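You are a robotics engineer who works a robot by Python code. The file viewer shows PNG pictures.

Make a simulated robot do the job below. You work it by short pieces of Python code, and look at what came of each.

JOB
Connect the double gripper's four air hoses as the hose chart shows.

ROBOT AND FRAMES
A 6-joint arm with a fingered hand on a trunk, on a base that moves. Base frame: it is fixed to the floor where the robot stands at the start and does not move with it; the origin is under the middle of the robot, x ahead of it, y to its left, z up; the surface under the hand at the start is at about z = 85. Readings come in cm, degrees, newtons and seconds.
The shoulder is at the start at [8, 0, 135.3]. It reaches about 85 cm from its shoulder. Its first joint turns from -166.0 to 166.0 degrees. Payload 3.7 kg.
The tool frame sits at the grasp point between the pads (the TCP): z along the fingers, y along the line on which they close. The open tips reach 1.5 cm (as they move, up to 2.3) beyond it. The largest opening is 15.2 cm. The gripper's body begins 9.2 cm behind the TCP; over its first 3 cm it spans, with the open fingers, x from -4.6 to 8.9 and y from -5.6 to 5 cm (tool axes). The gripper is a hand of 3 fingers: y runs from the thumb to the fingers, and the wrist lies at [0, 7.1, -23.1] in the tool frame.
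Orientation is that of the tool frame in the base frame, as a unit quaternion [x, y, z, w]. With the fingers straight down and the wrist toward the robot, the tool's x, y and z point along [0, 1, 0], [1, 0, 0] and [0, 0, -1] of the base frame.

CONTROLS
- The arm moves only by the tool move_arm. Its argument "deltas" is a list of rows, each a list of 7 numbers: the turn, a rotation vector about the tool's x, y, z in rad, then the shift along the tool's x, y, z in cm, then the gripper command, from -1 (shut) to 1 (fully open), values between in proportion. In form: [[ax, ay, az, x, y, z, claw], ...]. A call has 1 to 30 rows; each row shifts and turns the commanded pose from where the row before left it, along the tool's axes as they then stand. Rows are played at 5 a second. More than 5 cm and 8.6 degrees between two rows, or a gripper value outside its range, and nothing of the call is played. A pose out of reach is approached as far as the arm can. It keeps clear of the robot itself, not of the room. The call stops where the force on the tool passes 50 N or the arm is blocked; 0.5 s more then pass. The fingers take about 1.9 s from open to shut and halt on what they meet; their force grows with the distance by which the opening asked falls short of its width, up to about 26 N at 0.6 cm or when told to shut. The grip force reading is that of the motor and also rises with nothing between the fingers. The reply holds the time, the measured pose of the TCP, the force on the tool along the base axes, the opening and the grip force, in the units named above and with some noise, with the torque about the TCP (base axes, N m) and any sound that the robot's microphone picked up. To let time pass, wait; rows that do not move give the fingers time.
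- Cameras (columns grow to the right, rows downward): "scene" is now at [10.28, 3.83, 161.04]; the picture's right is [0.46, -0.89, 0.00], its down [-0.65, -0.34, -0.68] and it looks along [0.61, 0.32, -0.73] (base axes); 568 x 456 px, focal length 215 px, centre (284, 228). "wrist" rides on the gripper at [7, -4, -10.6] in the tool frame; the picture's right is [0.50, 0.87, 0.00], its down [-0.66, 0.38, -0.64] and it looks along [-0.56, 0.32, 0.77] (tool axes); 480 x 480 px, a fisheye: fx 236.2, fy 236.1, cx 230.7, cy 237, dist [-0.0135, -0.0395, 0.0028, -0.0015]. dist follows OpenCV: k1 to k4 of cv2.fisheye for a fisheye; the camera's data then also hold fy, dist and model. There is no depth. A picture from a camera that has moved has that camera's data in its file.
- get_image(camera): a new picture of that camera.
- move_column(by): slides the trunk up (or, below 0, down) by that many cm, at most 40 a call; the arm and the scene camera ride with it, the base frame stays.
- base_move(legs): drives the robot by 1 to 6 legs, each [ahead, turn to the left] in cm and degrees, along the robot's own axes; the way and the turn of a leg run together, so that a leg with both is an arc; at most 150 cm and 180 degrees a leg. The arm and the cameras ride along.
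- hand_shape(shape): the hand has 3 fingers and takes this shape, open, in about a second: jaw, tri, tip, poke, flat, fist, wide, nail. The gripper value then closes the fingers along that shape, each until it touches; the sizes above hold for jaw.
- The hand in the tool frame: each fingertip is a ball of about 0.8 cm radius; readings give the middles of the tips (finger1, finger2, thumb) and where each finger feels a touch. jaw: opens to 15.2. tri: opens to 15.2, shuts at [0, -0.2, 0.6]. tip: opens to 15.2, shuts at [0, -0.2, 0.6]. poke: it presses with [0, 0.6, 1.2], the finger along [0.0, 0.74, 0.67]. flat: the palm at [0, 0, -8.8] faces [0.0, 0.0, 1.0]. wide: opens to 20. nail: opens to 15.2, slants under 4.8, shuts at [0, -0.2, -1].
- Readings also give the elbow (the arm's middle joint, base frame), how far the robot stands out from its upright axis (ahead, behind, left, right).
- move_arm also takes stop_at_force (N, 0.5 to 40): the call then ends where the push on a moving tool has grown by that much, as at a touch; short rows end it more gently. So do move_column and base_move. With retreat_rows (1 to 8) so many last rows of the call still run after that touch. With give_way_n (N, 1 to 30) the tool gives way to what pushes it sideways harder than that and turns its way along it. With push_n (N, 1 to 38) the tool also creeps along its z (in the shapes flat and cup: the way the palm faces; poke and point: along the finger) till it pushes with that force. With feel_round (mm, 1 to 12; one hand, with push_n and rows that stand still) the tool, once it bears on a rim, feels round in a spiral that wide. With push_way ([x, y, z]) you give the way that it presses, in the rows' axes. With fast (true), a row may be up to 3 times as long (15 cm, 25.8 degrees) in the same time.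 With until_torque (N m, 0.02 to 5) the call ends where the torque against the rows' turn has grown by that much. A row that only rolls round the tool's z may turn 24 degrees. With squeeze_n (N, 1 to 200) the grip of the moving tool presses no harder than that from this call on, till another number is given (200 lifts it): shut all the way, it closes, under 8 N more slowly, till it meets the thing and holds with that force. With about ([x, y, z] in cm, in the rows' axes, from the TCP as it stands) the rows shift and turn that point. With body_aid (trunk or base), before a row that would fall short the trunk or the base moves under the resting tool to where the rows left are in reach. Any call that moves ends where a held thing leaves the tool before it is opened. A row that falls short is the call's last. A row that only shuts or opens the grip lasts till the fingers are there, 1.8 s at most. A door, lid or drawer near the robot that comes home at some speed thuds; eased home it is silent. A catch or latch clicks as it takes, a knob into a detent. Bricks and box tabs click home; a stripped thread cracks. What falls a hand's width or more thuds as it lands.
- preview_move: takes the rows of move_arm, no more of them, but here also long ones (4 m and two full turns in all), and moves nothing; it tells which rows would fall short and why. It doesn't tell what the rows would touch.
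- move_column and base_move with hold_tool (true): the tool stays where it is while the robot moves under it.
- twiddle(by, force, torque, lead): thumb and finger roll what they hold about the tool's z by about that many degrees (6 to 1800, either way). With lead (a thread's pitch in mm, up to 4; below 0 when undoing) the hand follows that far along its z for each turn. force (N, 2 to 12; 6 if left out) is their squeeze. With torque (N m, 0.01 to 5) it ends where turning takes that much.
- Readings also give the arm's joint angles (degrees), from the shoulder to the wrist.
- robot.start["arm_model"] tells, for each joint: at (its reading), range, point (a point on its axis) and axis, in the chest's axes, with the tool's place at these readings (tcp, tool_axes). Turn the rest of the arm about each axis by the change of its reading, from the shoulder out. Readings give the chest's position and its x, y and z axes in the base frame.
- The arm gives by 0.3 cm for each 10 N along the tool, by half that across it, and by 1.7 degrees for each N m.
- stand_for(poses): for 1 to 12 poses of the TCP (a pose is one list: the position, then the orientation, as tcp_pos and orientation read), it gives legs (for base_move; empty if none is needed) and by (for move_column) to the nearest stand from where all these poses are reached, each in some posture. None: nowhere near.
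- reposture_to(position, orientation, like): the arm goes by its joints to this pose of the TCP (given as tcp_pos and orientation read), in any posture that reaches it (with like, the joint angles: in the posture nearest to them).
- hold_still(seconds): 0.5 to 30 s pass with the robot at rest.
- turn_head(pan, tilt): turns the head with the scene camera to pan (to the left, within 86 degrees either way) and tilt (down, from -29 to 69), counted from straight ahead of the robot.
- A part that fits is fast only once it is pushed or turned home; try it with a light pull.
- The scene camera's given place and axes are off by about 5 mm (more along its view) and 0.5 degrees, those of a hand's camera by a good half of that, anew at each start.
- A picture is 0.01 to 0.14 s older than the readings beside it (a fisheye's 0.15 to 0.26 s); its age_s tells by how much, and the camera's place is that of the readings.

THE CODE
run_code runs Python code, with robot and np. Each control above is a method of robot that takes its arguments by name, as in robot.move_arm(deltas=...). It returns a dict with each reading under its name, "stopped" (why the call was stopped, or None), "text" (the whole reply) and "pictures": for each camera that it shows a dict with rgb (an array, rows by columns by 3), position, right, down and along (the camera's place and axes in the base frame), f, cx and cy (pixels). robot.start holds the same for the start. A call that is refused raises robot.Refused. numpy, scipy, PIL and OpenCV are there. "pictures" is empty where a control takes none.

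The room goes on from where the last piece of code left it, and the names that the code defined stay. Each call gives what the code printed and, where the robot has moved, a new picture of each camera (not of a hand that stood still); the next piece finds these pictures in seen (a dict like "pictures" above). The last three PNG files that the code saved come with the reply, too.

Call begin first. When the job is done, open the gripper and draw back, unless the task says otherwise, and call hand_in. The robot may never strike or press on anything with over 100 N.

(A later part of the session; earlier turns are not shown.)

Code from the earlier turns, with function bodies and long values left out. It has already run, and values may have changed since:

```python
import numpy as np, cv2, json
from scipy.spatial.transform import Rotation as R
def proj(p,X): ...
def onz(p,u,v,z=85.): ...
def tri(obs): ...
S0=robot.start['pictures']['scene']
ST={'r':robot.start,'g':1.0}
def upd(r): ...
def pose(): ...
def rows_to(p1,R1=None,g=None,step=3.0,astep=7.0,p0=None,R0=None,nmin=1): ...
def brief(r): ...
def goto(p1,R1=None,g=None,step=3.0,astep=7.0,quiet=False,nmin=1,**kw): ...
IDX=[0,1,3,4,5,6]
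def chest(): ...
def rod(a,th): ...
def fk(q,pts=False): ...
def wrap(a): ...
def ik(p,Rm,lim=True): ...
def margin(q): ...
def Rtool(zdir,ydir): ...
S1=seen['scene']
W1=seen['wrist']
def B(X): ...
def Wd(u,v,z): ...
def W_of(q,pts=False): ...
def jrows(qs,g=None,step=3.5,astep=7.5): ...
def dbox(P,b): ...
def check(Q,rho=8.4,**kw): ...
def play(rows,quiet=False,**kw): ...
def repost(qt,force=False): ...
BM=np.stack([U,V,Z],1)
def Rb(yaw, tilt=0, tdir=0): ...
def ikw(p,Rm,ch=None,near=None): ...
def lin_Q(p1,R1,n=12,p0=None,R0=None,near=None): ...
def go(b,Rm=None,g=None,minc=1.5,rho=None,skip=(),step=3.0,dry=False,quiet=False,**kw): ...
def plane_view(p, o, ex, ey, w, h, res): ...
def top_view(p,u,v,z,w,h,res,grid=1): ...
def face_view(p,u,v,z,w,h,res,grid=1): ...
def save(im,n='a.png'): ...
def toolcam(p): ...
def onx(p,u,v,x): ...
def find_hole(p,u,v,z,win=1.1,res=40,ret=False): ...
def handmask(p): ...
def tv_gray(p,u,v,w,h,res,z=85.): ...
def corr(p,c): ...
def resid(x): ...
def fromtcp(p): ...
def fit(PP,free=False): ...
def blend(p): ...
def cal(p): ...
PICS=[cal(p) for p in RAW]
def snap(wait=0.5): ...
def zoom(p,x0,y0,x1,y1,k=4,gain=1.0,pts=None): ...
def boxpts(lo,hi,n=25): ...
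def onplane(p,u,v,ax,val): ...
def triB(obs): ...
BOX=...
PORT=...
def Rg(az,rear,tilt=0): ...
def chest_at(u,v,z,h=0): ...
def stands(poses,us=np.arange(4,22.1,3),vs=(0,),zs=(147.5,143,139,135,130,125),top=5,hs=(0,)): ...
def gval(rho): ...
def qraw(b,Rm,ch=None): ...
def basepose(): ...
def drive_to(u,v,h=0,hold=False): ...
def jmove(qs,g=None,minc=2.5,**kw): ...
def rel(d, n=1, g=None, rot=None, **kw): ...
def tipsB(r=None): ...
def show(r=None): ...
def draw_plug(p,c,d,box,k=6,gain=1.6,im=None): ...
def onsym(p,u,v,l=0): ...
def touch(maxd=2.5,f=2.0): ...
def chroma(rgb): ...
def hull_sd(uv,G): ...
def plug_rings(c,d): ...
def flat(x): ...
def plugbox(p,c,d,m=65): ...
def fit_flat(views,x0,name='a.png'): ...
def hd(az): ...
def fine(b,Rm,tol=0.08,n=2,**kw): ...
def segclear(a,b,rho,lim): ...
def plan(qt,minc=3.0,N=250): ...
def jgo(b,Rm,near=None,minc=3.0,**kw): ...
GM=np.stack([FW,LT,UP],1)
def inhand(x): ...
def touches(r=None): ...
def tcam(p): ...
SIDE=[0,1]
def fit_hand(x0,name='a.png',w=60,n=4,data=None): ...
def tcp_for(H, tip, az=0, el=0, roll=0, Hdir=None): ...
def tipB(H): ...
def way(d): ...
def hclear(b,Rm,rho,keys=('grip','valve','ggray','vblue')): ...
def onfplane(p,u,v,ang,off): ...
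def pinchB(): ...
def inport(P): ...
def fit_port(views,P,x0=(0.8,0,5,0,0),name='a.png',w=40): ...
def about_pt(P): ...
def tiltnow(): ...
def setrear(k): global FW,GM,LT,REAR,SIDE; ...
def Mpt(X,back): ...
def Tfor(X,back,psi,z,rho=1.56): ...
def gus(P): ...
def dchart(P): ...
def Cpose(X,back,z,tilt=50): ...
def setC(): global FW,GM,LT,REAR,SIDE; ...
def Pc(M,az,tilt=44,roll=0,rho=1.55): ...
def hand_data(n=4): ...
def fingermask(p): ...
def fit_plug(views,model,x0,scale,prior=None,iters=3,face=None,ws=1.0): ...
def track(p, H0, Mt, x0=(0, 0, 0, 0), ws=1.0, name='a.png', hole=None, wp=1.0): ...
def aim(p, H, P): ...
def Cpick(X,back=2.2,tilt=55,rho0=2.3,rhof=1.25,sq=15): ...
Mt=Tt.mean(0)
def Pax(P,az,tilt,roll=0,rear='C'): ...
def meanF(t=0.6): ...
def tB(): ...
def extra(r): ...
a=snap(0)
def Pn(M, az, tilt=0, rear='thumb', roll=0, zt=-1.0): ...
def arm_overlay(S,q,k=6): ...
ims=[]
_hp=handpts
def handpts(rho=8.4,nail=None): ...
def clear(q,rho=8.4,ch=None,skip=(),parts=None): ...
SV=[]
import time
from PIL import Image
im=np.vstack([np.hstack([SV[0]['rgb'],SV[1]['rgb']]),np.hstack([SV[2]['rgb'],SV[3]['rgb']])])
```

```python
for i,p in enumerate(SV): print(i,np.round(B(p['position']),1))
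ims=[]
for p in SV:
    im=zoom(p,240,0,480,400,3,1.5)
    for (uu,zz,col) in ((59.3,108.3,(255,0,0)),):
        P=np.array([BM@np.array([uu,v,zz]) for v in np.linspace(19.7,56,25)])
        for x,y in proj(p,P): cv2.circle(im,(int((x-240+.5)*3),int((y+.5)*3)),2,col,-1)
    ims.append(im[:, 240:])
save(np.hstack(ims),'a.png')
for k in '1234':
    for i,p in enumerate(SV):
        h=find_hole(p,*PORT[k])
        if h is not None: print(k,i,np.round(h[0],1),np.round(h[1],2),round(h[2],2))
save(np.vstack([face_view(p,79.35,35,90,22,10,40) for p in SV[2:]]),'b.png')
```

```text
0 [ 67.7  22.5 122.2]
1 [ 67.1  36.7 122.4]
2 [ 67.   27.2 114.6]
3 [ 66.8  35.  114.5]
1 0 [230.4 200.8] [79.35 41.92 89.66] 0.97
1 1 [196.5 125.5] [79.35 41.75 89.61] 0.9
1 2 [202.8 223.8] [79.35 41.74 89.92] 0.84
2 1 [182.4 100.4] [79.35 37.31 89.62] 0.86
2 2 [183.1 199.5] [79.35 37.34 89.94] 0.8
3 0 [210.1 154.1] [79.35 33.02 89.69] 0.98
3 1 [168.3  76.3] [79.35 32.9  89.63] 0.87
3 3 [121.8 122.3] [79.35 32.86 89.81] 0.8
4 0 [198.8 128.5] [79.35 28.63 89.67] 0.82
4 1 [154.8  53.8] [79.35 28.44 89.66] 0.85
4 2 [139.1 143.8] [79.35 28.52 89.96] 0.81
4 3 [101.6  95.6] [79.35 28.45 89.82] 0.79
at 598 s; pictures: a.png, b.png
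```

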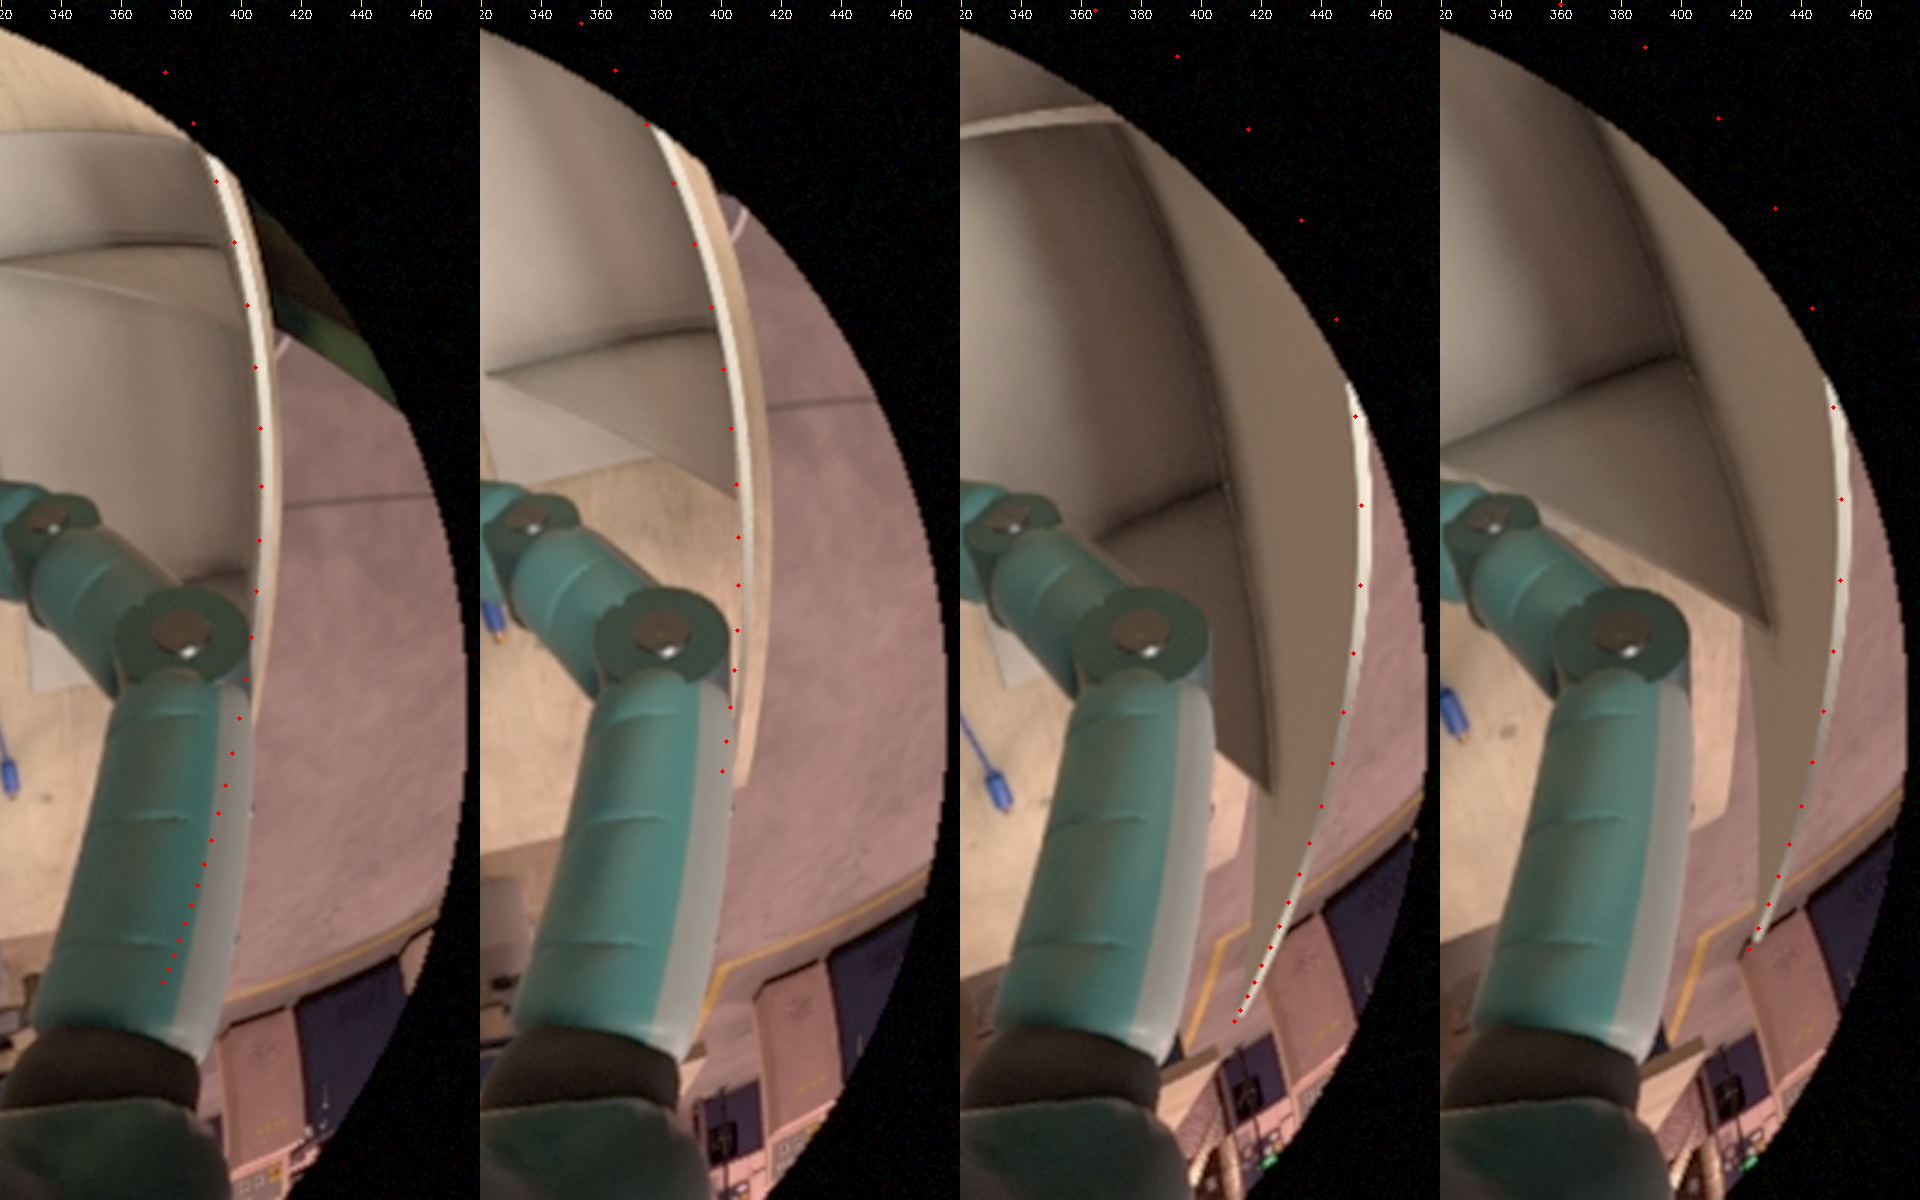

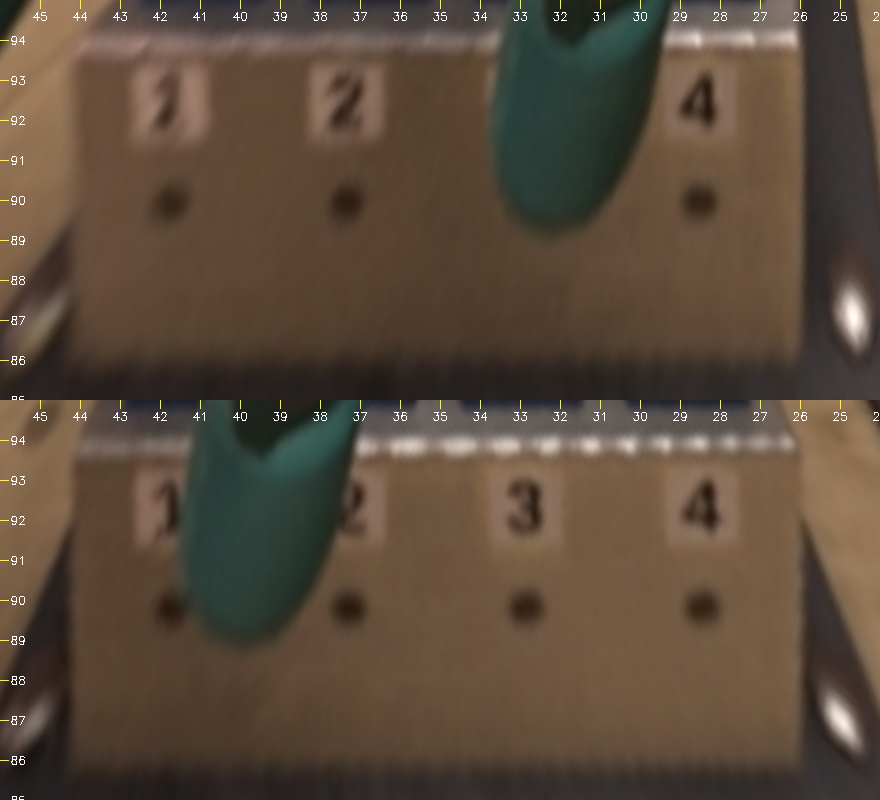

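```python
for k,v in zip('1234',(41.75,37.33,32.92,28.5)): PORT[k]=[79.25,v,90.05]
BOX['valve']=([79.25,25.9,85],[87.3,44.2,94])
def scan(b,Rm,us,vs,zs=(147.5,),hs=0):
    for z in zs:
        print('z',z,' v:',' '.join('%9.0f'%v for v in vs))
        for u in us:
            row=[]
            for v in vs:
                ch=chest_at(u,v,z,hs);q=qraw(b,Rm,ch)
                if q is None: row.append('     ----');continue
                c=clear(q,2,ch,parts=('fore','upper','wrist','flange'))[0][0]
                row.append('%4.1f/%2.0f%s%s'%(c,q[3],'!' if q[5]<-114 else ' ','?' if abs(q[6])>170 else ' '))
            print('u %4.1f      '%u,' '.join(row))
P3=np.array(PORT['3'])
for az in (-10,):
  for tilt in (0,10,15,22,30):
    print('az',az,'tilt',tilt)
    b,Rm=Pn(P3-[2.8,0,0],az,tilt);scan(b,Rm,(21.5,19,16.5,14),(10,20,30,40,50,60))
```

```text
az -10 tilt 0
z 147.5  v:        10        20        30        40        50        60
u 21.5            ----      ----      ----      ----      ----      ----
u 19.0            ----      ----      ----      ----      ----      ----
u 16.5            ----      ----      ----      ----      ----      ----
u 14.0            ----      ----      ----      ----      ----      ----
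az -10 tilt 10
z 147.5  v:        10        20        30        40        50        60
u 21.5            ----      ----  6.3/27    6.3/16        ----      ----
u 19.0            ----      ----      ----      ----      ----      ----
u 16.5            ----      ----      ----      ----      ----      ----
u 14.0            ----      ----      ----      ----      ----      ----
az -10 tilt 15
z 147.5  v:        10        20        30        40        50        60
u 21.5            ----  5.4/32    3.8/44    4.5/41        ----      ----
u 19.0            ----      ----  7.2/18        ----      ----      ----
u 16.5            ----      ----      ----      ----      ----      ----
u 14.0            ----      ----      ----      ----      ----      ----
az -10 tilt 22
z 147.5  v:        10        20        30        40        50        60
u 21.5            ----  2.7/48    1.9/57    2.3/55    3.7/42        ----
u 19.0            ----  4.6/32    3.2/45    3.7/42        ----      ----
u 16.5            ----      ----  5.9/22        ----      ----      ----
u 14.0            ----      ----      ----      ----      ----      ----
az -10 tilt 30
z 147.5  v:        10        20        30        40        50        60
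u 21.5        3.1/38    1.1/59    0.5/66    0.7/65    1.5/56    4.4/26  
u 19.0            ----  2.0/48    1.3/57    1.5/56    2.5/44        ----
u 16.5            ----  3.5/32    2.3/45    2.5/44    4.4/24        ----
u 14.0            ----      ----  4.1/25    4.6/20        ----      ----
at 598 s; pictures: none, as the robot has not moved
```

```python
X=fit_flat([SV[2],SV[3]],[71.5,35.5,90])
save(np.hstack([top_view(p,70,30,85.4,30,20,25,2) for p in SV[2:]]),'b.png')
setrear('thumb');ST['nail']=True
for psi in (20,-20):
    T,Rm=Tfor(X,2.2,psi,84.8);print('psi',psi,T)
    scan(T,Rm,(21.5,20),(10,20,30,40,50,60),zs=(147.5,145,142))
del ST['nail']
```

```text
shoulder u,v, az [71.27 35.49 96.95]
psi 20 [71.36 32.55 84.8 ]
z 147.5  v:        10        20        30        40        50        60
u 21.5            ----      ----  0.1/36   -0.7/42    0.4/34        ----
u 20.0            ----      ----  2.2/17    0.4/32        ----      ----
z 145  v:        10        20        30        40        50        60
u 21.5            ----  0.9/25   -2.0/49   -2.5/53   -1.9/47        ----
u 20.0            ----      ---- -1.1/40   -1.8/46   -0.9/39        ----
z 142  v:        10        20        30        40        50        60
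u 21.5            ---- -2.3/44   -4.0/59   -4.0/63   -4.0/58   -1.9/41  
u 20.0            ---- -1.1/35   -3.4/53   -3.8/57   -3.3/52   -0.5/30  
psi -20 [71.89 32.61 84.8 ]
z 147.5  v:        10        20        30        40        50        60
u 21.5            ---- -1.7/42   -2.8/57   -3.1/61   -2.7/55   -1.1/36  
u 20.0            ---- -0.9/33   -2.5/51   -2.8/55   -2.3/49    0.1/21  
z 145  v:        10        20        30        40        50        60
u 21.5            ---- -3.1/53   -3.7/65   -3.8/68   -3.8/64   -2.7/48  
u 20.0            ---- -2.6/47   -3.5/60   -3.7/64   -3.5/58   -2.1/41  
z 142  v:        10        20        30        40        50        60
u 21.5       -2.2/37   -4.0/63   -4.0/73   -4.0/76   -4.0/72   -3.9/59  
u 20.0       -0.9/24   -4.0/57   -4.0/69   -4.0/72   -4.0/67   -3.7/53
at 598 s; pictures: a.png, b.png
```

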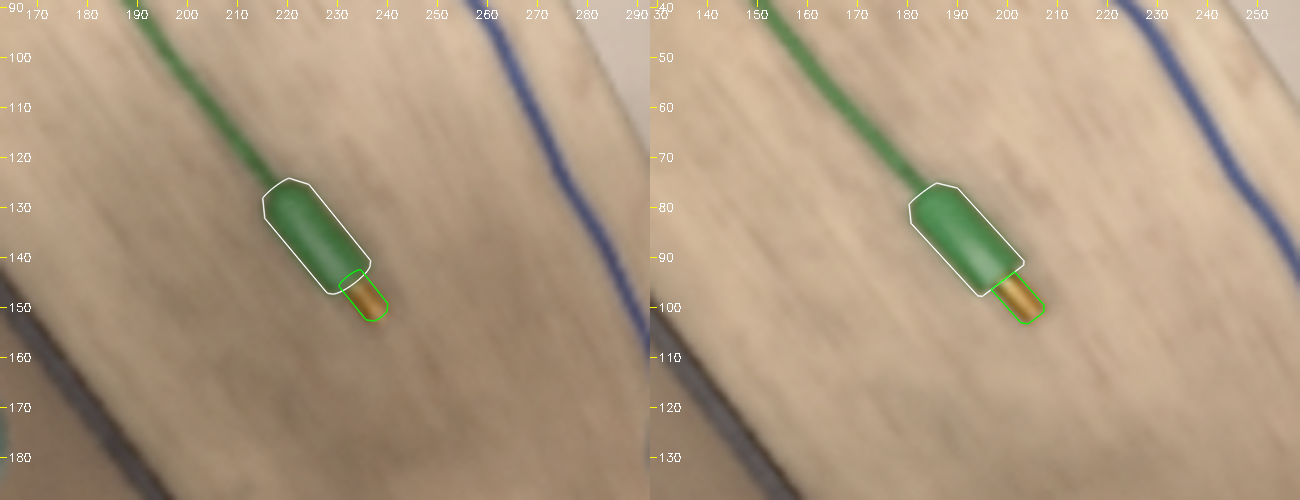

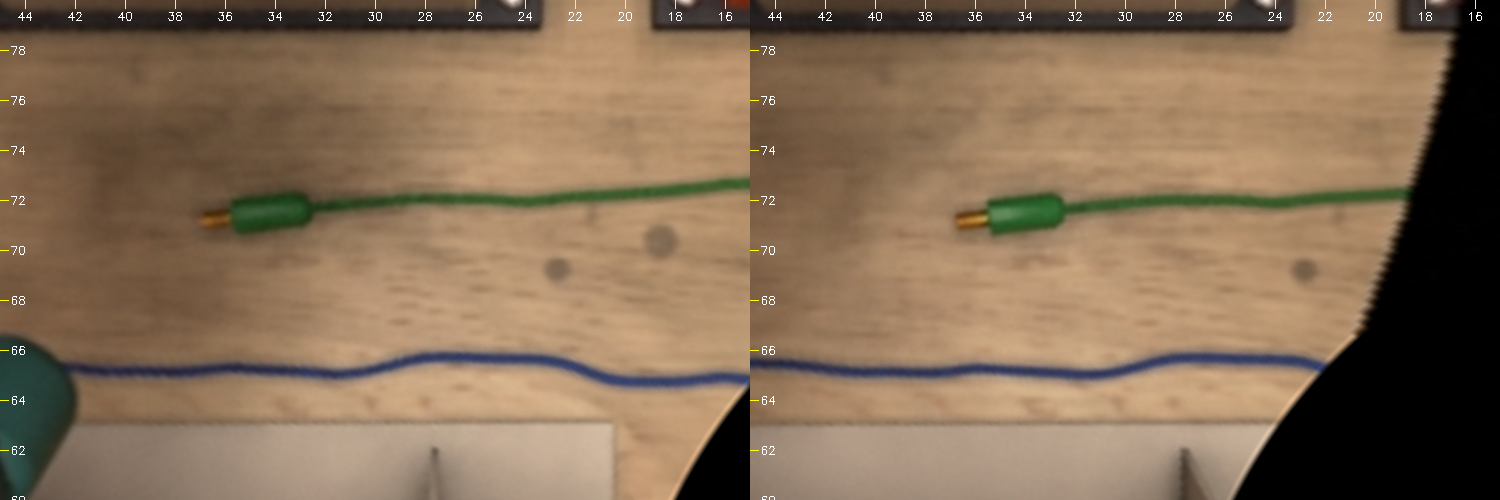

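```python
T,Rm=Tfor(X,2.2,20,84.8);ch=chest_at(20,30,147.5);q=qraw(T,Rm,ch);print(np.round(q))
p_,R_,P_=fk(q,True);print(np.round(B(ch[0]+np.array(P_)@ch[1].T),1));print(clear(q,2,ch)[:3])
def best_stand(poses,us=(21.5,20,18.5,17,15,12),vs=range(-20,75,5),zs=(147.5,145,142,138,133),qmin=24,top=3,pr=True):
    out=[]
    for z in zs:
      for u in us:
        for v in vs:
            ch=chest_at(u,v,z);cl=99;qs=[]
            for b,Rm in poses:
                q=qraw(b,Rm,ch)
                if q is None or q[3]<qmin or margin(q)<1.5: cl=-99;break
                cl=min(cl,clear(q,2,ch,parts=('fore','upper','wrist','flange'))[0][0]);qs.append(np.round(q[IDX]).astype(int).tolist())
            if cl>-50: out.append((cl,(u,v,z),qs))
    out.sort(key=lambda x:-x[0])
    if pr:
        for o in out[:top]: print('  ',o)
    return out
t0=time.time()
for Xp in ([71.3,35.5,97],[73,35,60],[70,33,45],[68,33,20],[72,25,97],[72,20,90]):
    print(Xp);best_stand([Tfor(Xp,2.2,20,84.8)],us=(21.5,20),vs=range(0,65,5),zs=(147.5,145,142),top=2)
print(time.time()-t0)
```

```text
[-12.  42.   0.  17. -36. -81. -52.]
[[ 28.   30.  157.3]
 [ 28.   30.  147.5]
 [ 52.8  35.2 124.4]
 [ 58.   36.3 117.1]
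 [ 73.   39.4 107.9]
 [ 71.9  35.  102.5]]
[(-0.9, 'table', 'tip'), (1.6, 'valve', 'fing'), (2.2, 'chart', 'fore')]
[71.3, 35.5, 97]
   (1.0, (21.5, 20, 145), [[-24, 41, 25, -31, -93, -47]])
   (0.9, (20, 45, 147.5), [[7, 37, 28, -42, -75, -69]])
[73, 35, 60]
   (1.4, (21.5, 40, 145), [[3, 39, 29, -27, -99, -40]])
   (1.3, (21.5, 35, 145), [[-3, 39, 30, -23, -101, -35]])
[70, 33, 45]
   (2.1, (21.5, 25, 147.5), [[-12, 38, 25, -9, -102, -12]])
   (1.0, (21.5, 40, 147.5), [[8, 35, 31, -21, -101, -30]])
[68, 33, 20]
   (0.7, (20, 50, 145), [[22, 41, 25, -14, -104, -21]])
   (0.6, (20, 40, 147.5), [[10, 34, 32, -7, -106, -10]])
[72, 25, 97]
   (1.6, (21.5, 40, 147.5), [[14, 38, 26, -43, -69, -73]])
   (0.9, (21.5, 20, 147.5), [[-11, 35, 31, -36, -86, -57]])
[72, 20, 90]
   (1.7, (21.5, 15, 147.5), [[-11, 38, 26, -33, -88, -50]])
   (1.1, (21.5, 30, 147.5), [[8, 35, 31, -40, -79, -66]])
0.4631342887878418
at 598 s; pictures: none, as the robot has not moved
```

```python
setrear('thumb')
T,Rm=Tfor(X,2.1,17,84.8);ST['nail']=True
q=qraw(T,Rm);print(np.round(q),clear(q,2.55)[:4]);del ST['nail']
go([71.5,35,105],Rm,minc=1.5)
print(clear(np.array(ST['r']['joint angles'],float),8.4)[:3],chest()[0][2])
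upd(robot.hand_shape(shape='nail'));ST['g']=1.0
rel([0,0,0],3,g=gval(2.55),squeeze_n=200);rel([0,0,0],3)
go([T[0],T[1],91],Rm,minc=1.0,rho=2.55,step=2.0);print(chest()[0][2],ST['r']['opening'])
a=snap();go([T[0],T[1],87.5],Rm,minc=0.8,rho=2.55,step=1.0);b=snap();print(chest()[0][2])
X=fit_flat([a,b],X)
```

```text
[ -9.  36.   0.  29. -38. -82. -60.] [(-0.0, 'table', 'tip'), (0.6, 'valve', 'fing'), (0.7, 'chart', 'fore'), (1.6, 'vplate', 'fing')]
NO IK
Traceback (most recent call last):
  File "code93", line 5, in <module>
    go([71.5,35,105],Rm,minc=1.5)
    ~~^^^^^^^^^^^^^^^^^^^^^^^^^^^
  File "code11", line 29, in go
    if Q is None: print('NO IK');raise RuntimeError('no ik')
                                 ^^^^^^^^^^^^^^^^^^^^^^^^^^^
RuntimeError: no ik
at 598 s; pictures: none, as the robot has not moved
```

```python
qn=lambda: np.array(ST['r']['joint angles'],float)
print(clear(qn(),8.4)[:3],chest()[0][2])
upd(robot.hand_shape(shape='nail'));ST['g']=1.0
rel([0,0,0],3,g=gval(2.35),squeeze_n=200);rel([0,0,0],3);print(ST['r']['opening'],ST['r']['fingertips'])
T=T+0.1*hd(X[2]+90)
go([71.2,36,96],Rb(100),minc=1.0,rho=2.35,step=2.0)
go([T[0],T[1],91],Rm,minc=0.5,rho=2.35,step=1.5);print(chest()[0][2],ST['r']['opening'])
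a=snap();go([T[0],T[1],87.5],Rm,minc=0.5,rho=2.35,step=1.0,stop_at_force=4);b=snap();print(chest()[0][2])
X=fit_flat([a,b],X)
```

```text
[(2.8, 'chart', 'fing'), (7.1, 'vblue', 'tip'), (7.5, 'vblack', 'tip')] 147.71
3.15 [[2.18, 1.21, -1.04], [-2.06, 1.19, -1.05], [0.02, -2.37, -0.97]]
clear ('chart', (2.8, 'cam', 10)) q [ -14.   23.    0.   77.  -41. -100.  -94.]
at [71.22 35.9  95.91] F [-0.36 -0.61 -0.6 ] open 3.15
clear ('valve', (1.3, 'fing', 11)) q [ -9.  28.   0.  59. -38. -99. -73.]
at [71.31 32.7  91.27] F [0.1 0.5 0.6] open 3.15
147.63 3.15
clear ('chart', (0.7, 'fore', 10)) q [ -9.  30.   0.  47. -38. -91. -68.]
at [71.45 32.64 87.35] F [-0.08  0.58 -0.6 ] open 3.15
147.63
shoulder u,v, az [71.29 35.47 95.42]
at 608 s; pictures: scene, wrist, a.png
```

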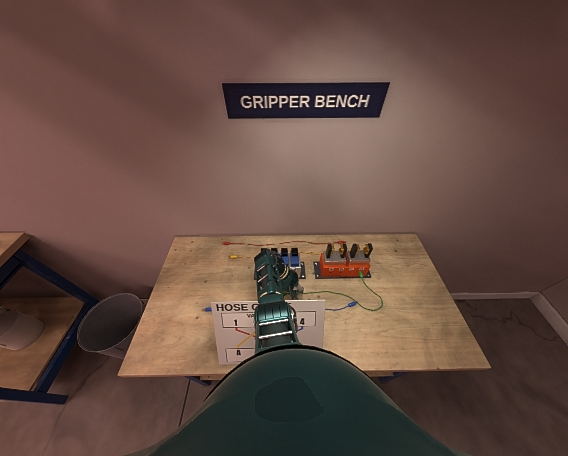

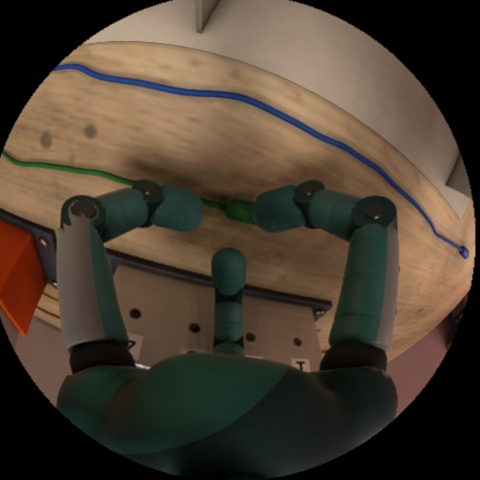

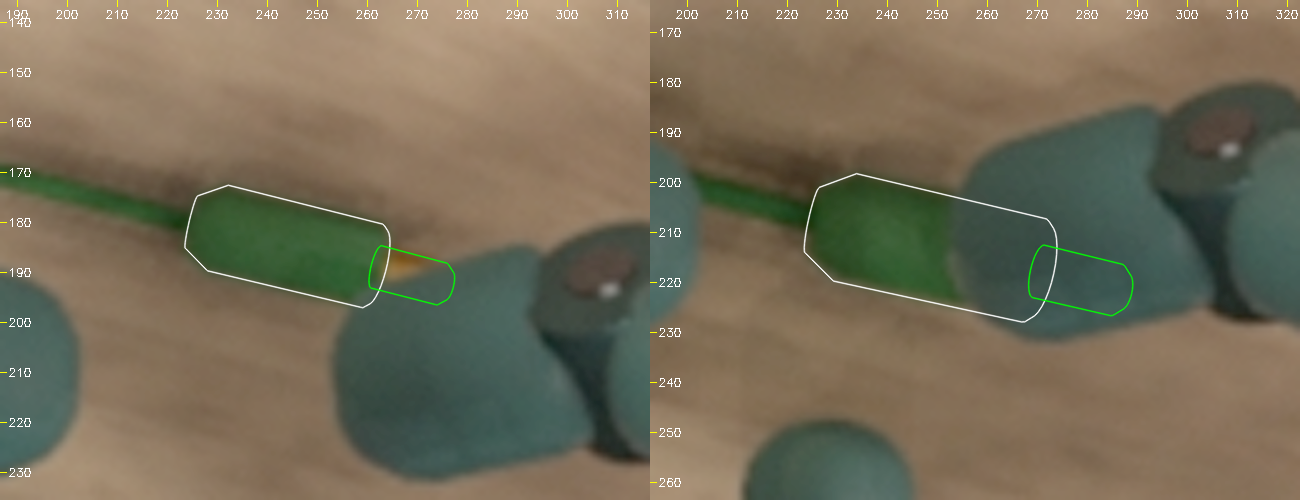

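```python
t=tcam(b);im=zoom(b,180,170,360,310,6,1.6)
print(GM)
for yaw,col in ((15,0),(0,0),(-15,0)):
    y=np.radians(yaw);H=[0.8+2.1*np.cos(y),2.1*np.sin(y),0.9,yaw,0]
    im=draw_plug(t,*inhand(H),(180,170,360,310),6,im=im)
# finger1 spheres when closed
hp,hr,nm=handpts(1.7,True)
for P,r in list(zip(hp,hr))[:5]:
    uv=proj(t,P)[0];rr=236*r/np.linalg.norm(P-t['position'])
    cv2.circle(im,(int((uv[0]-180+.5)*6),int((uv[1]-170+.5)*6)),int(rr*6),(255,0,0),1)
save(im)
```

```text
[[ 0.  1.  0.]
 [ 1. -0.  0.]
 [ 0.  0. -1.]]
at 608 s; pictures: a.png
```

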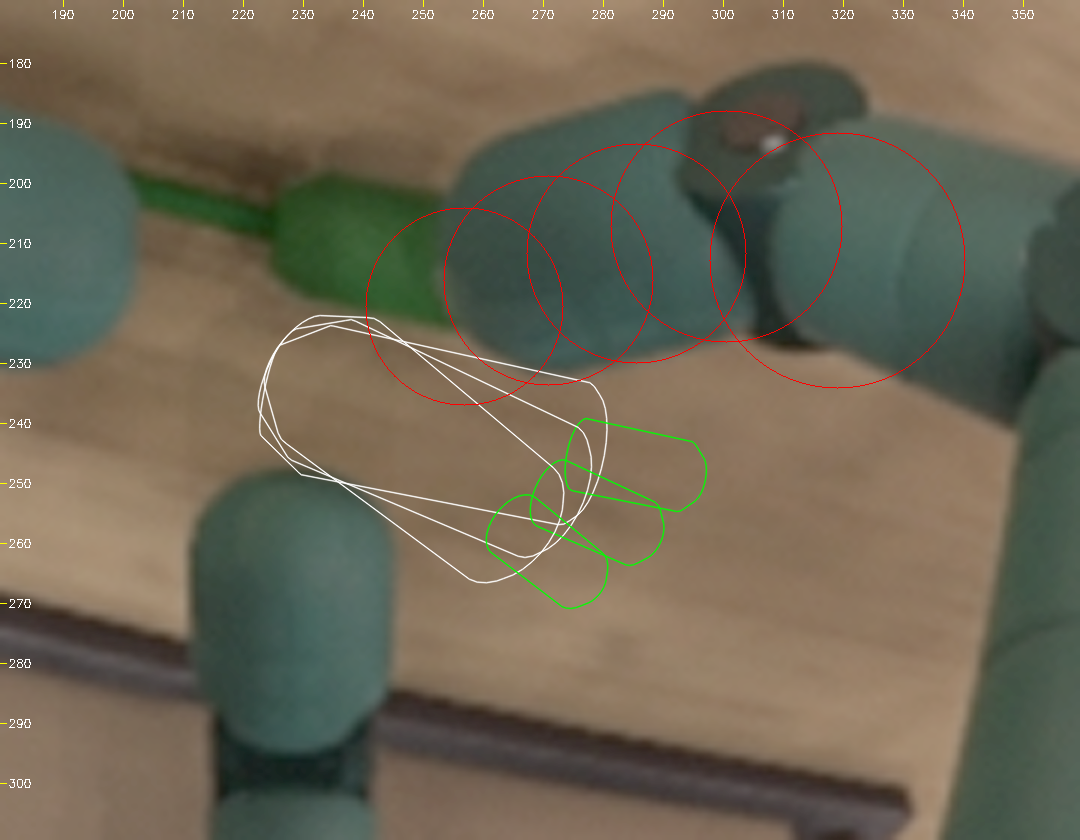

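```python
X[2]=96.2
def npose(X,back=2.1,psi=17,z=84.8):
    T,Rm=Tfor(X,back,psi,z);return T+0.1*np.sign(psi)*hd(X[2]+90),Rm
T,Rm=npose(X)
fine(np.array([T[0],T[1],86.6]),Rm);show()
r=rel([0,0,-2.2],16,stop_at_force=2);show();print(chest()[0][2],r['joint angles'],clear(qn(),2.35)[:3])
a=snap();show();save(zoom(a,150,160,330,300,5,1.6))
```

```text
stop None tcp [71.35 32.61 86.71] F [-0.72 -0.67  0.1 ] M [-0.01 -0.04 -0.01] open 3.15 grip 0.0
stop stopped in row 15: the force on the tool changed by as much as was asked; the commanded pose now lies on the row's line, as far along as the tool got tcp [71.43 32.56 84.85] F [0.36 0.61 0.5 ] M [ 0.03 -0.04  0.01] open 3.15 grip 0.1
    touch: [-, [-2.11, 1.21, -0.26], -]
    stopped in row 15: the force on the tool changed by as much as was asked; the commanded pose now lies on the row's line, as far along as the tool got
147.65 [-9.2, 36.2, 0.0, 28.6, -37.9, -82.0, -59.7] [(-0.0, 'table', 'tip'), (0.6, 'valve', 'fing'), (0.8, 'chart', 'fore')]
stop None tcp [71.22 32.65 84.86] F [0.58 0.08 1.3 ] M [-0.01  0.02  0.  ] open 3.15 grip 0.0
    mean force: [0.22, 0.01, 0.85]
    touch: [-, [-2.05, 1.21, -0.21], -]
at 614 s; pictures: scene, wrist, a.png
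```

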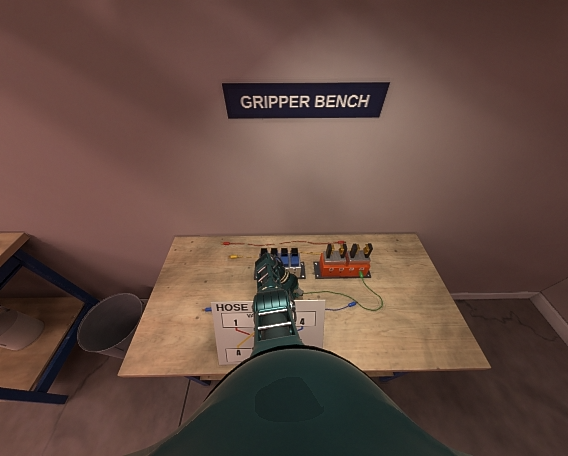

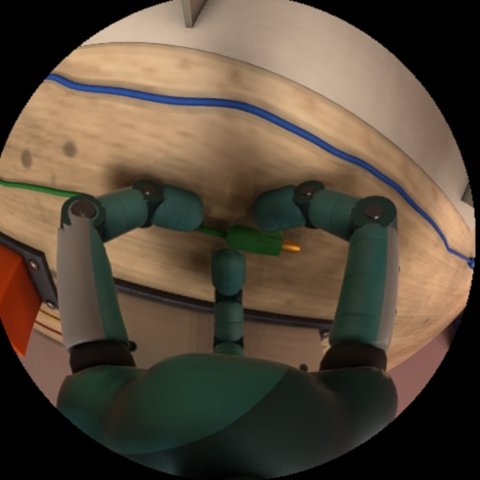

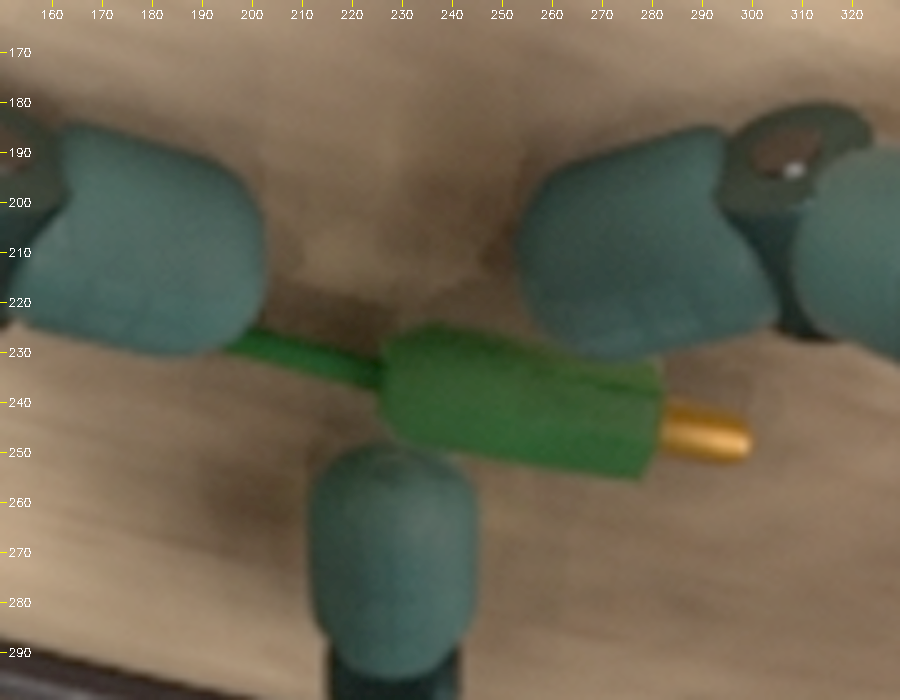

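```python
def Hfrom(p,X):
    c,d=flat(X);Rc=R.from_quat(p['quat']);c=GM.T@Rc.inv().apply(c-p['tcp']);d=GM.T@Rc.inv().apply(d)
    return np.array([*c,np.degrees(np.arctan2(d[1],d[0])),np.degrees(np.arcsin(d[2]))])
def landing(H,rho=1.7,z=-1.0):
    c,d=inhand(H);o=[]
    for an in (30,150,270):
        P=np.array([rho*np.cos(np.radians(an)),rho*np.sin(np.radians(an)),z]);s=(P-c)@d;o.append((round(-s,2),round(np.linalg.norm(P-c-s*d),2)))
    return o
H=fit_plug([tcam(a)],lambda x:inhand([x[0],x[1],0.84,x[2],0]),[2.9,.5,17],[.1,.1,2]);H=np.array([H[0],H[1],.84,H[2],0]);print(H,landing(H))
save(draw_plug(tcam(a),*inhand(H),(180,190,330,290),6))
```

```text
[ 2.89  0.62  0.84 17.61  0.  ] [(np.float64(1.69), np.float64(1.44)), (np.float64(2.58), np.float64(1.39)), (np.float64(4.56), np.float64(0.81))]
at 614 s; pictures: a.png
```

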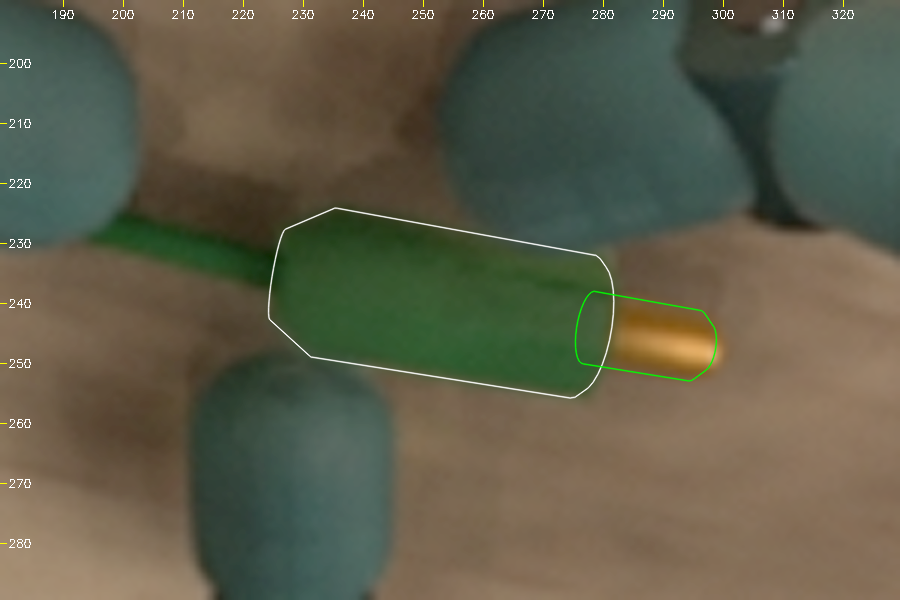

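```python
rel(0.13*hd(96)+[0,0,0.03],2)
rel([0,0,0],5,g=gval(1.5),squeeze_n=5,push_n=2);show();print(ST['r']['fingertips'])
rel([0,0,0],4,g=gval(1.2),squeeze_n=10);show();print(ST['r']['fingertips'])
rel([0,0,1.5],3);show();print(ST['r']['fingertips'])
H=fit_hand([2.85,0.5,0.84,13,0]);print(landing(H,1.6))
```

```text
stop stopped in row 1: the held thing left the tool; the commanded pose is now the measured one tcp [71.19 32.66 84.82] F [-0.08  0.58  0.7 ] M [-0.01 -0.01  0.01] open 1.66 grip 4.8
    touch: [[0.79, 0.99, -1.0], [-0.82, 0.56, -0.97], -]
    stopped in row 1: the held thing left the tool; the commanded pose is now the measured one
[[1.44, 0.8, -1.1], [-1.4, 0.79, -0.98], [-0.01, -1.53, -1.15]]
stop None tcp [71.22 32.66 84.83] F [-0.69 -0.36  0.5 ] M [0.04 0.01 0.  ] open 1.26 grip 10.6
    mean force: [0.05, 0.1, 0.04]
    touch: [[0.83, 0.92, -1.07], [-0.69, 0.54, -0.94], -]
[[1.27, 0.81, -0.98], [-1.24, 0.72, -1.04], [-0.11, -1.07, -1.25]]
stop None tcp [71.19 32.5  86.14] F [-0.7  0.4 -0.6] M [ 0.01  0.01 -0.02] open 1.17 grip 9.9
    touch: [[0.73, 0.88, -0.98], [-0.69, 0.61, -0.99], -]
[[1.22, 0.73, -0.94], [-1.24, 0.72, -1.04], [-0.11, -1.07, -1.25]]
shoulder f,l,u, yaw, pitch [ 2.92  0.44  0.77 11.58 -1.47] | contacts behind shoulder [1.92 2.49] off axis [0.   0.01 0.17] tip [4.14 0.69 0.74] thumb None
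[(np.float64(1.89), np.float64(1.37)), (np.float64(2.45), np.float64(1.37)), (np.float64(4.52), np.float64(0.49))]
at 625 s; pictures: scene, wrist, a.png
```

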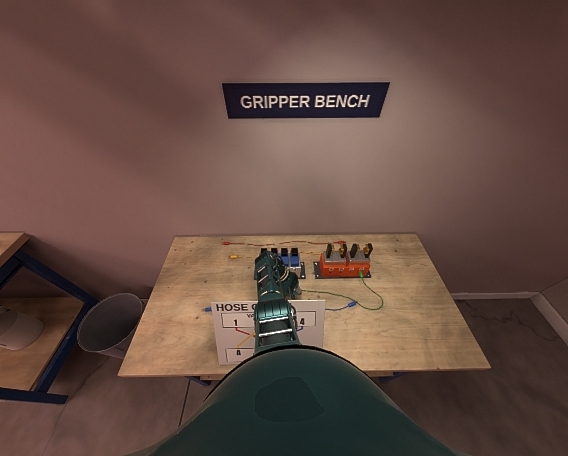

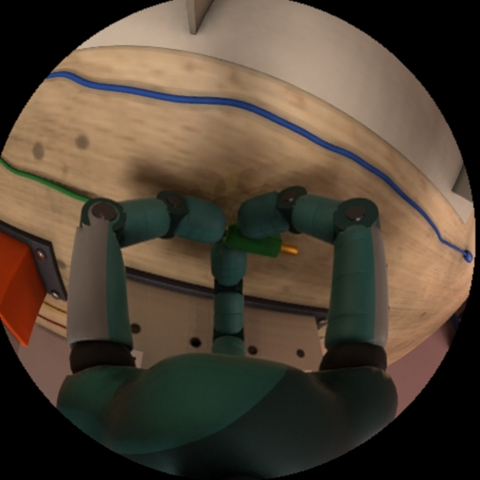

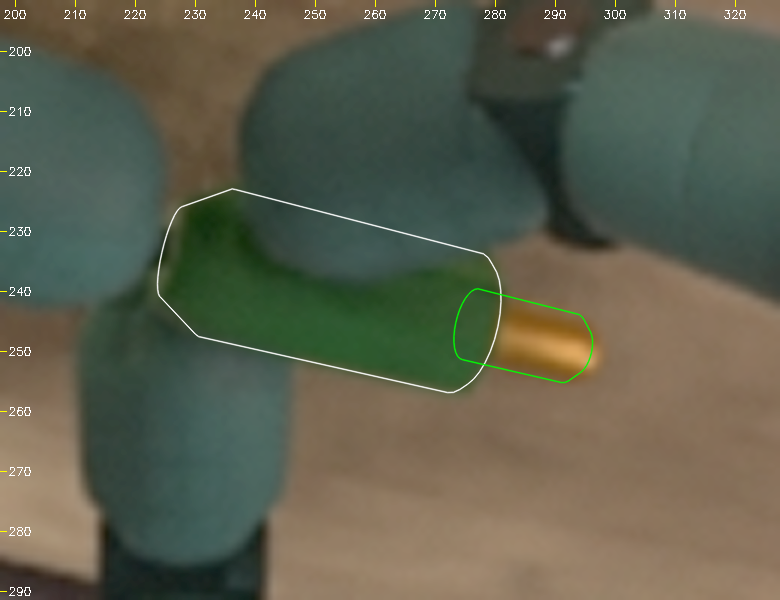

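```python
def env(H,P,depths=(0.3,0.5,0.8,1.25),yaws=(12,6,0),pits=(0,-10,-15,-20,-25),rho=1.45):
    for yw in yaws:
        for pt in pits:
            o=[]
            for dp in depths:
                b,Rm=tcp_for(H,np.array(P)+[dp,0,0],Hdir=(yw,pt));o.append(hclear(b,Rm,rho))
            c,d=inhand(H);mis=np.degrees(np.arccos((BM.T@Rm@d)[0]))
            q=qraw(b,Rm)
            print(yw,pt,'mis %.0f'%mis,[x[0] for x in o],o[1][1:],None if q is None else (np.round(q[IDX]).astype(int).tolist(),clear(q,2,parts=('fore','upper','wrist','flange','cam','palm'))[0]))
env(H,PORT['3'])
```

```text
12 0 mis 2 [-1.05, -1.05, -1.05, -1.05] ('valve', 6) None
12 -10 mis 9 [-0.48, -0.68, -0.98, -1.05] ('valve', 6) None
12 -15 mis 14 [-0.19, -0.39, -0.69, -1.05] ('valve', 6) ([-1, 46, 20, 5, -90, 10], (2.5, 'vblue', 'palm'))
12 -20 mis 19 [0.09, -0.11, -0.41, -0.86] ('valve', 6) ([-1, 36, 39, 4, -94, 11], (3.1, 'vblue', 'palm'))
12 -25 mis 24 [0.37, 0.17, -0.13, -0.58] ('valve', 6) ([-2, 31, 48, 3, -93, 11], (2.0, 'chart', 'fore'))
6 0 mis 6 [-0.61, -0.81, -1.05, -1.05] ('valve', 6) None
6 -10 mis 10 [-0.01, -0.21, -0.51, -0.96] ('valve', 6) None
6 -15 mis 15 [0.27, 0.07, -0.23, -0.68] ('valve', 6) ([0, 47, 16, 2, -89, 5], (2.5, 'vblue', 'palm'))
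6 -20 mis 19 [0.54, 0.34, 0.04, -0.41] ('valve', 6) ([0, 37, 38, 2, -94, 5], (3.1, 'vblue', 'palm'))
6 -25 mis 24 [0.8, 0.6, 0.3, -0.15] ('valve', 6) ([-1, 31, 47, 1, -93, 5], (2.1, 'chart', 'fore'))
0 0 mis 12 [-0.14, -0.34, -0.64, -1.05] ('valve', 6) None
0 -10 mis 14 [0.44, 0.24, -0.06, -0.51] ('valve', 6) None
0 -15 mis 18 [0.72, 0.52, 0.22, -0.23] ('valve', 6) None
0 -20 mis 22 [0.98, 0.78, 0.48, 0.03] ('valve', 6) ([0, 37, 38, 0, -94, -1], (3.0, 'vblue', 'palm'))
0 -25 mis 26 [1.09, 0.89, 0.59, 0.14] ('valve', 3) ([0, 31, 47, 0, -93, -1], (2.2, 'chart', 'fore'))
at 625 s; pictures: none, as the robot has not moved
```

```python
u0,v0,h0=basepose();print(u0,v0,h0)
for Hd in ((5,-15),(5,-22),(5,-28),(5,-33)):
    b,Rm=tcp_for(H,np.array(PORT['3'])+[0.6,0,0],Hdir=Hd);o=[]
    for z in (147.7,147,146,145,144):
        q=qraw(b,Rm,chest_at(u0,v0,z,h0));o.append(None if q is None else (z,int(q[3]),int(q[5]),clear(q,2,chest_at(u0,v0,z,h0),parts=('fore','upper','wrist','flange'))[0][0]))
    print(Hd,o)
b,Rm=tcp_for(H,np.array(PORT['3'])+[-1.5,0,0],Hdir=(5,-16));print(b)
WP=[([71,32.5,90],Rg(79,'thumb',0)),([71.5,32.5,90],Rb(45,9,0)),([72.5,32.7,89.5],Rb(15,15,0)),(b,Rm)]
for w in WP:
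    q=qraw(*w);print(None if q is None else (np.round(q[IDX]),clear(q,1.45)[:3]))
```

```text
20.09247195401422 33.28221102596929 -1.0009150107887401
(5, -15) [(147.7, 28, -94, 5.8), (147, 33, -98, 4.9), (146, 39, -102, 3.8), (145, 43, -105, 2.8), (144, 47, -108, 1.9)]
(5, -22) [(147.7, 45, -95, 2.6), (147, 48, -98, 2.1), (146, 52, -100, 1.4), (145, 55, -103, 0.7), (144, 58, -106, 0.0)]
(5, -28) [(147.7, 53, -92, 1.0), (147, 56, -94, 0.6), (146, 59, -97, -0.0), (145, 62, -99, -0.6), (144, 65, -102, -1.1)]
(5, -33) [(147.7, 58, -88, -0.2), (147, 60, -90, -0.5), (146, 63, -92, -1.0), (145, 66, -95, -1.4), (144, 69, -97, -1.8)]
[73.93 32.55 88.19]
(array([ -9.,  28.,  57., -38., -98., -72.]), [(1.4, 'chart', 'fore'), (1.7, 'valve', 'fing'), (2.4, 'vblue', 'fing')])
(array([  -7.,   28.,   57.,  -26., -108.,  -40.]), [(1.8, 'chart', 'fore'), (2.0, 'valve', 'fing'), (2.5, 'vblue', 'fing')])
(array([  -3.,   28.,   57.,   -9., -109.,  -13.]), [(2.1, 'chart', 'fore'), (2.9, 'valve', 'fing'), (3.5, 'vblue', 'fing')])
(array([  -0.,   32.,   47.,    2., -103.,    4.]), [(2.2, 'valve', 'fing'), (2.6, 'table', 'tip'), (2.8, 'chart', 'fore')])
at 625 s; pictures: none, as the robot has not moved
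```

```python
for w in WP:
    go(*w,minc=0.6,rho=1.45,step=1.5,astep=5) if False else go(*w,minc=0.6,rho=1.45,step=1.2)
    print(touches(),chest()[0][2])
fine(b,Rm);a=snap();show()
def pinch_t(r=None):
    t=touches(r);return 0.5*(t[SIDE[0]]+t[SIDE[1]])
Mt=pinch_t();H1=track(a,H,Mt,hole=np.array(PORT['3']));aim(a,H1,PORT['3'])
```

```text
clear ('chart', (0.4, 'fore', 0)) q [ -9.  28.   0.  57. -38. -98. -72.]
{'chart': (0.4, 'fore', 0), 'valve': (1.4, 'fing', 0), 'table': (1.6, 'tip', 0), 'vblue': (2.4, 'fing', 8), 'vplate': (3.3, 'fing', 0), 'foot': (4.9, 'fing', 0), 'vblack': (5.7, 'fing', 11), 'gplate': (11.7, 'fing', 0), 'grip': (13.1, 'fing', 0), 'ggray': (14.5, 'palm', 0), 'gjaw': (15.4, 'palm', 0), 'wall': (28.7, 'fing', 0)}
Traceback (most recent call last):
  File "code101", line 3, in <module>
    go(*w,minc=0.6,rho=1.45,step=1.5,astep=5) if False else go(*w,minc=0.6,rho=1.45,step=1.2)
                                                            ~~^^^^^^^^^^^^^^^^^^^^^^^^^^^^^^^
  File "code11", line 32, in go
    if m[1][0]<minc: print(c);raise RuntimeError('too close')
                              ^^^^^^^^^^^^^^^^^^^^^^^^^^^^^^^
RuntimeError: too close
at 625 s; pictures: none, as the robot has not moved
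```

```python
for i,w in enumerate(WP):
    go(*w,minc=0.3 if i==0 else 0.8,rho=1.45,step=1.2)
    print(touches(),chest()[0][2])
fine(b,Rm);a=snap();show()
def pinch_t(r=None):
    t=touches(r);return 0.5*(t[SIDE[0]]+t[SIDE[1]])
Mt=pinch_t();H1=track(a,H,Mt,hole=np.array(PORT['3']));aim(a,H1,PORT['3'])
```

```text
clear ('chart', (0.4, 'fore', 0)) q [ -9.  28.   0.  57. -38. -98. -72.]
at [70.91 32.58 90.19] F [-0.42  0.29  0.3 ] open 1.14
[array([ 0.68,  0.83, -0.97]), array([-0.63,  0.64, -1.01]), None] 147.65
clear ('chart', (1.5, 'fore', 0)) q [  -7.   28.    0.   57.  -26. -108.  -40.]
at [71.7  32.63 90.03] F [-1.05  0.33 -0.2 ] open 1.13
[array([ 0.81,  0.92, -1.01]), array([-0.68,  0.63, -0.97]), None] 147.65
clear ('valve', (1.8, 'fing', 0)) q [  -3.   28.    0.   57.   -9. -109.  -13.]
at [72.44 32.57 89.47] F [-1.01 -0.33  0.6 ] open 1.13
[array([ 0.75,  0.86, -1.05]), array([-0.69,  0.59, -0.99]), None] 147.65
clear ('chart', (2.2, 'fore', 0)) q [  -0.   32.    0.   47.    2. -103.    4.]
at [73.91 32.53 88.27] F [ 0.32 -0.02 -0.7 ] open 1.1
[array([ 0.68,  0.95, -1.01]), array([-0.58,  0.61, -0.97]), None] 147.65
stop None tcp [73.75 32.79 88.12] F [-0.24  0.21 -1.2 ] M [0.01 0.03 0.02] open 1.1 grip 9.4
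    mean force: [-0.01, -0.1, -0.23]
    touch: [[0.65, 0.9, -1.04], [-0.7, 0.6, -0.97], -]
dyaw, dpitch, slide, rise [ 0.61 -0.52 -0.02  0.09] H [ 2.89  0.45  0.84 12.19 -1.99]
tip [77.55 33.11 90.09] dir [ 7.45 13.55] hole [79.25 32.92 90.05] (map) offset [ 1.7  -0.19 -0.04]
at 632 s; pictures: scene, wrist, a.png
```

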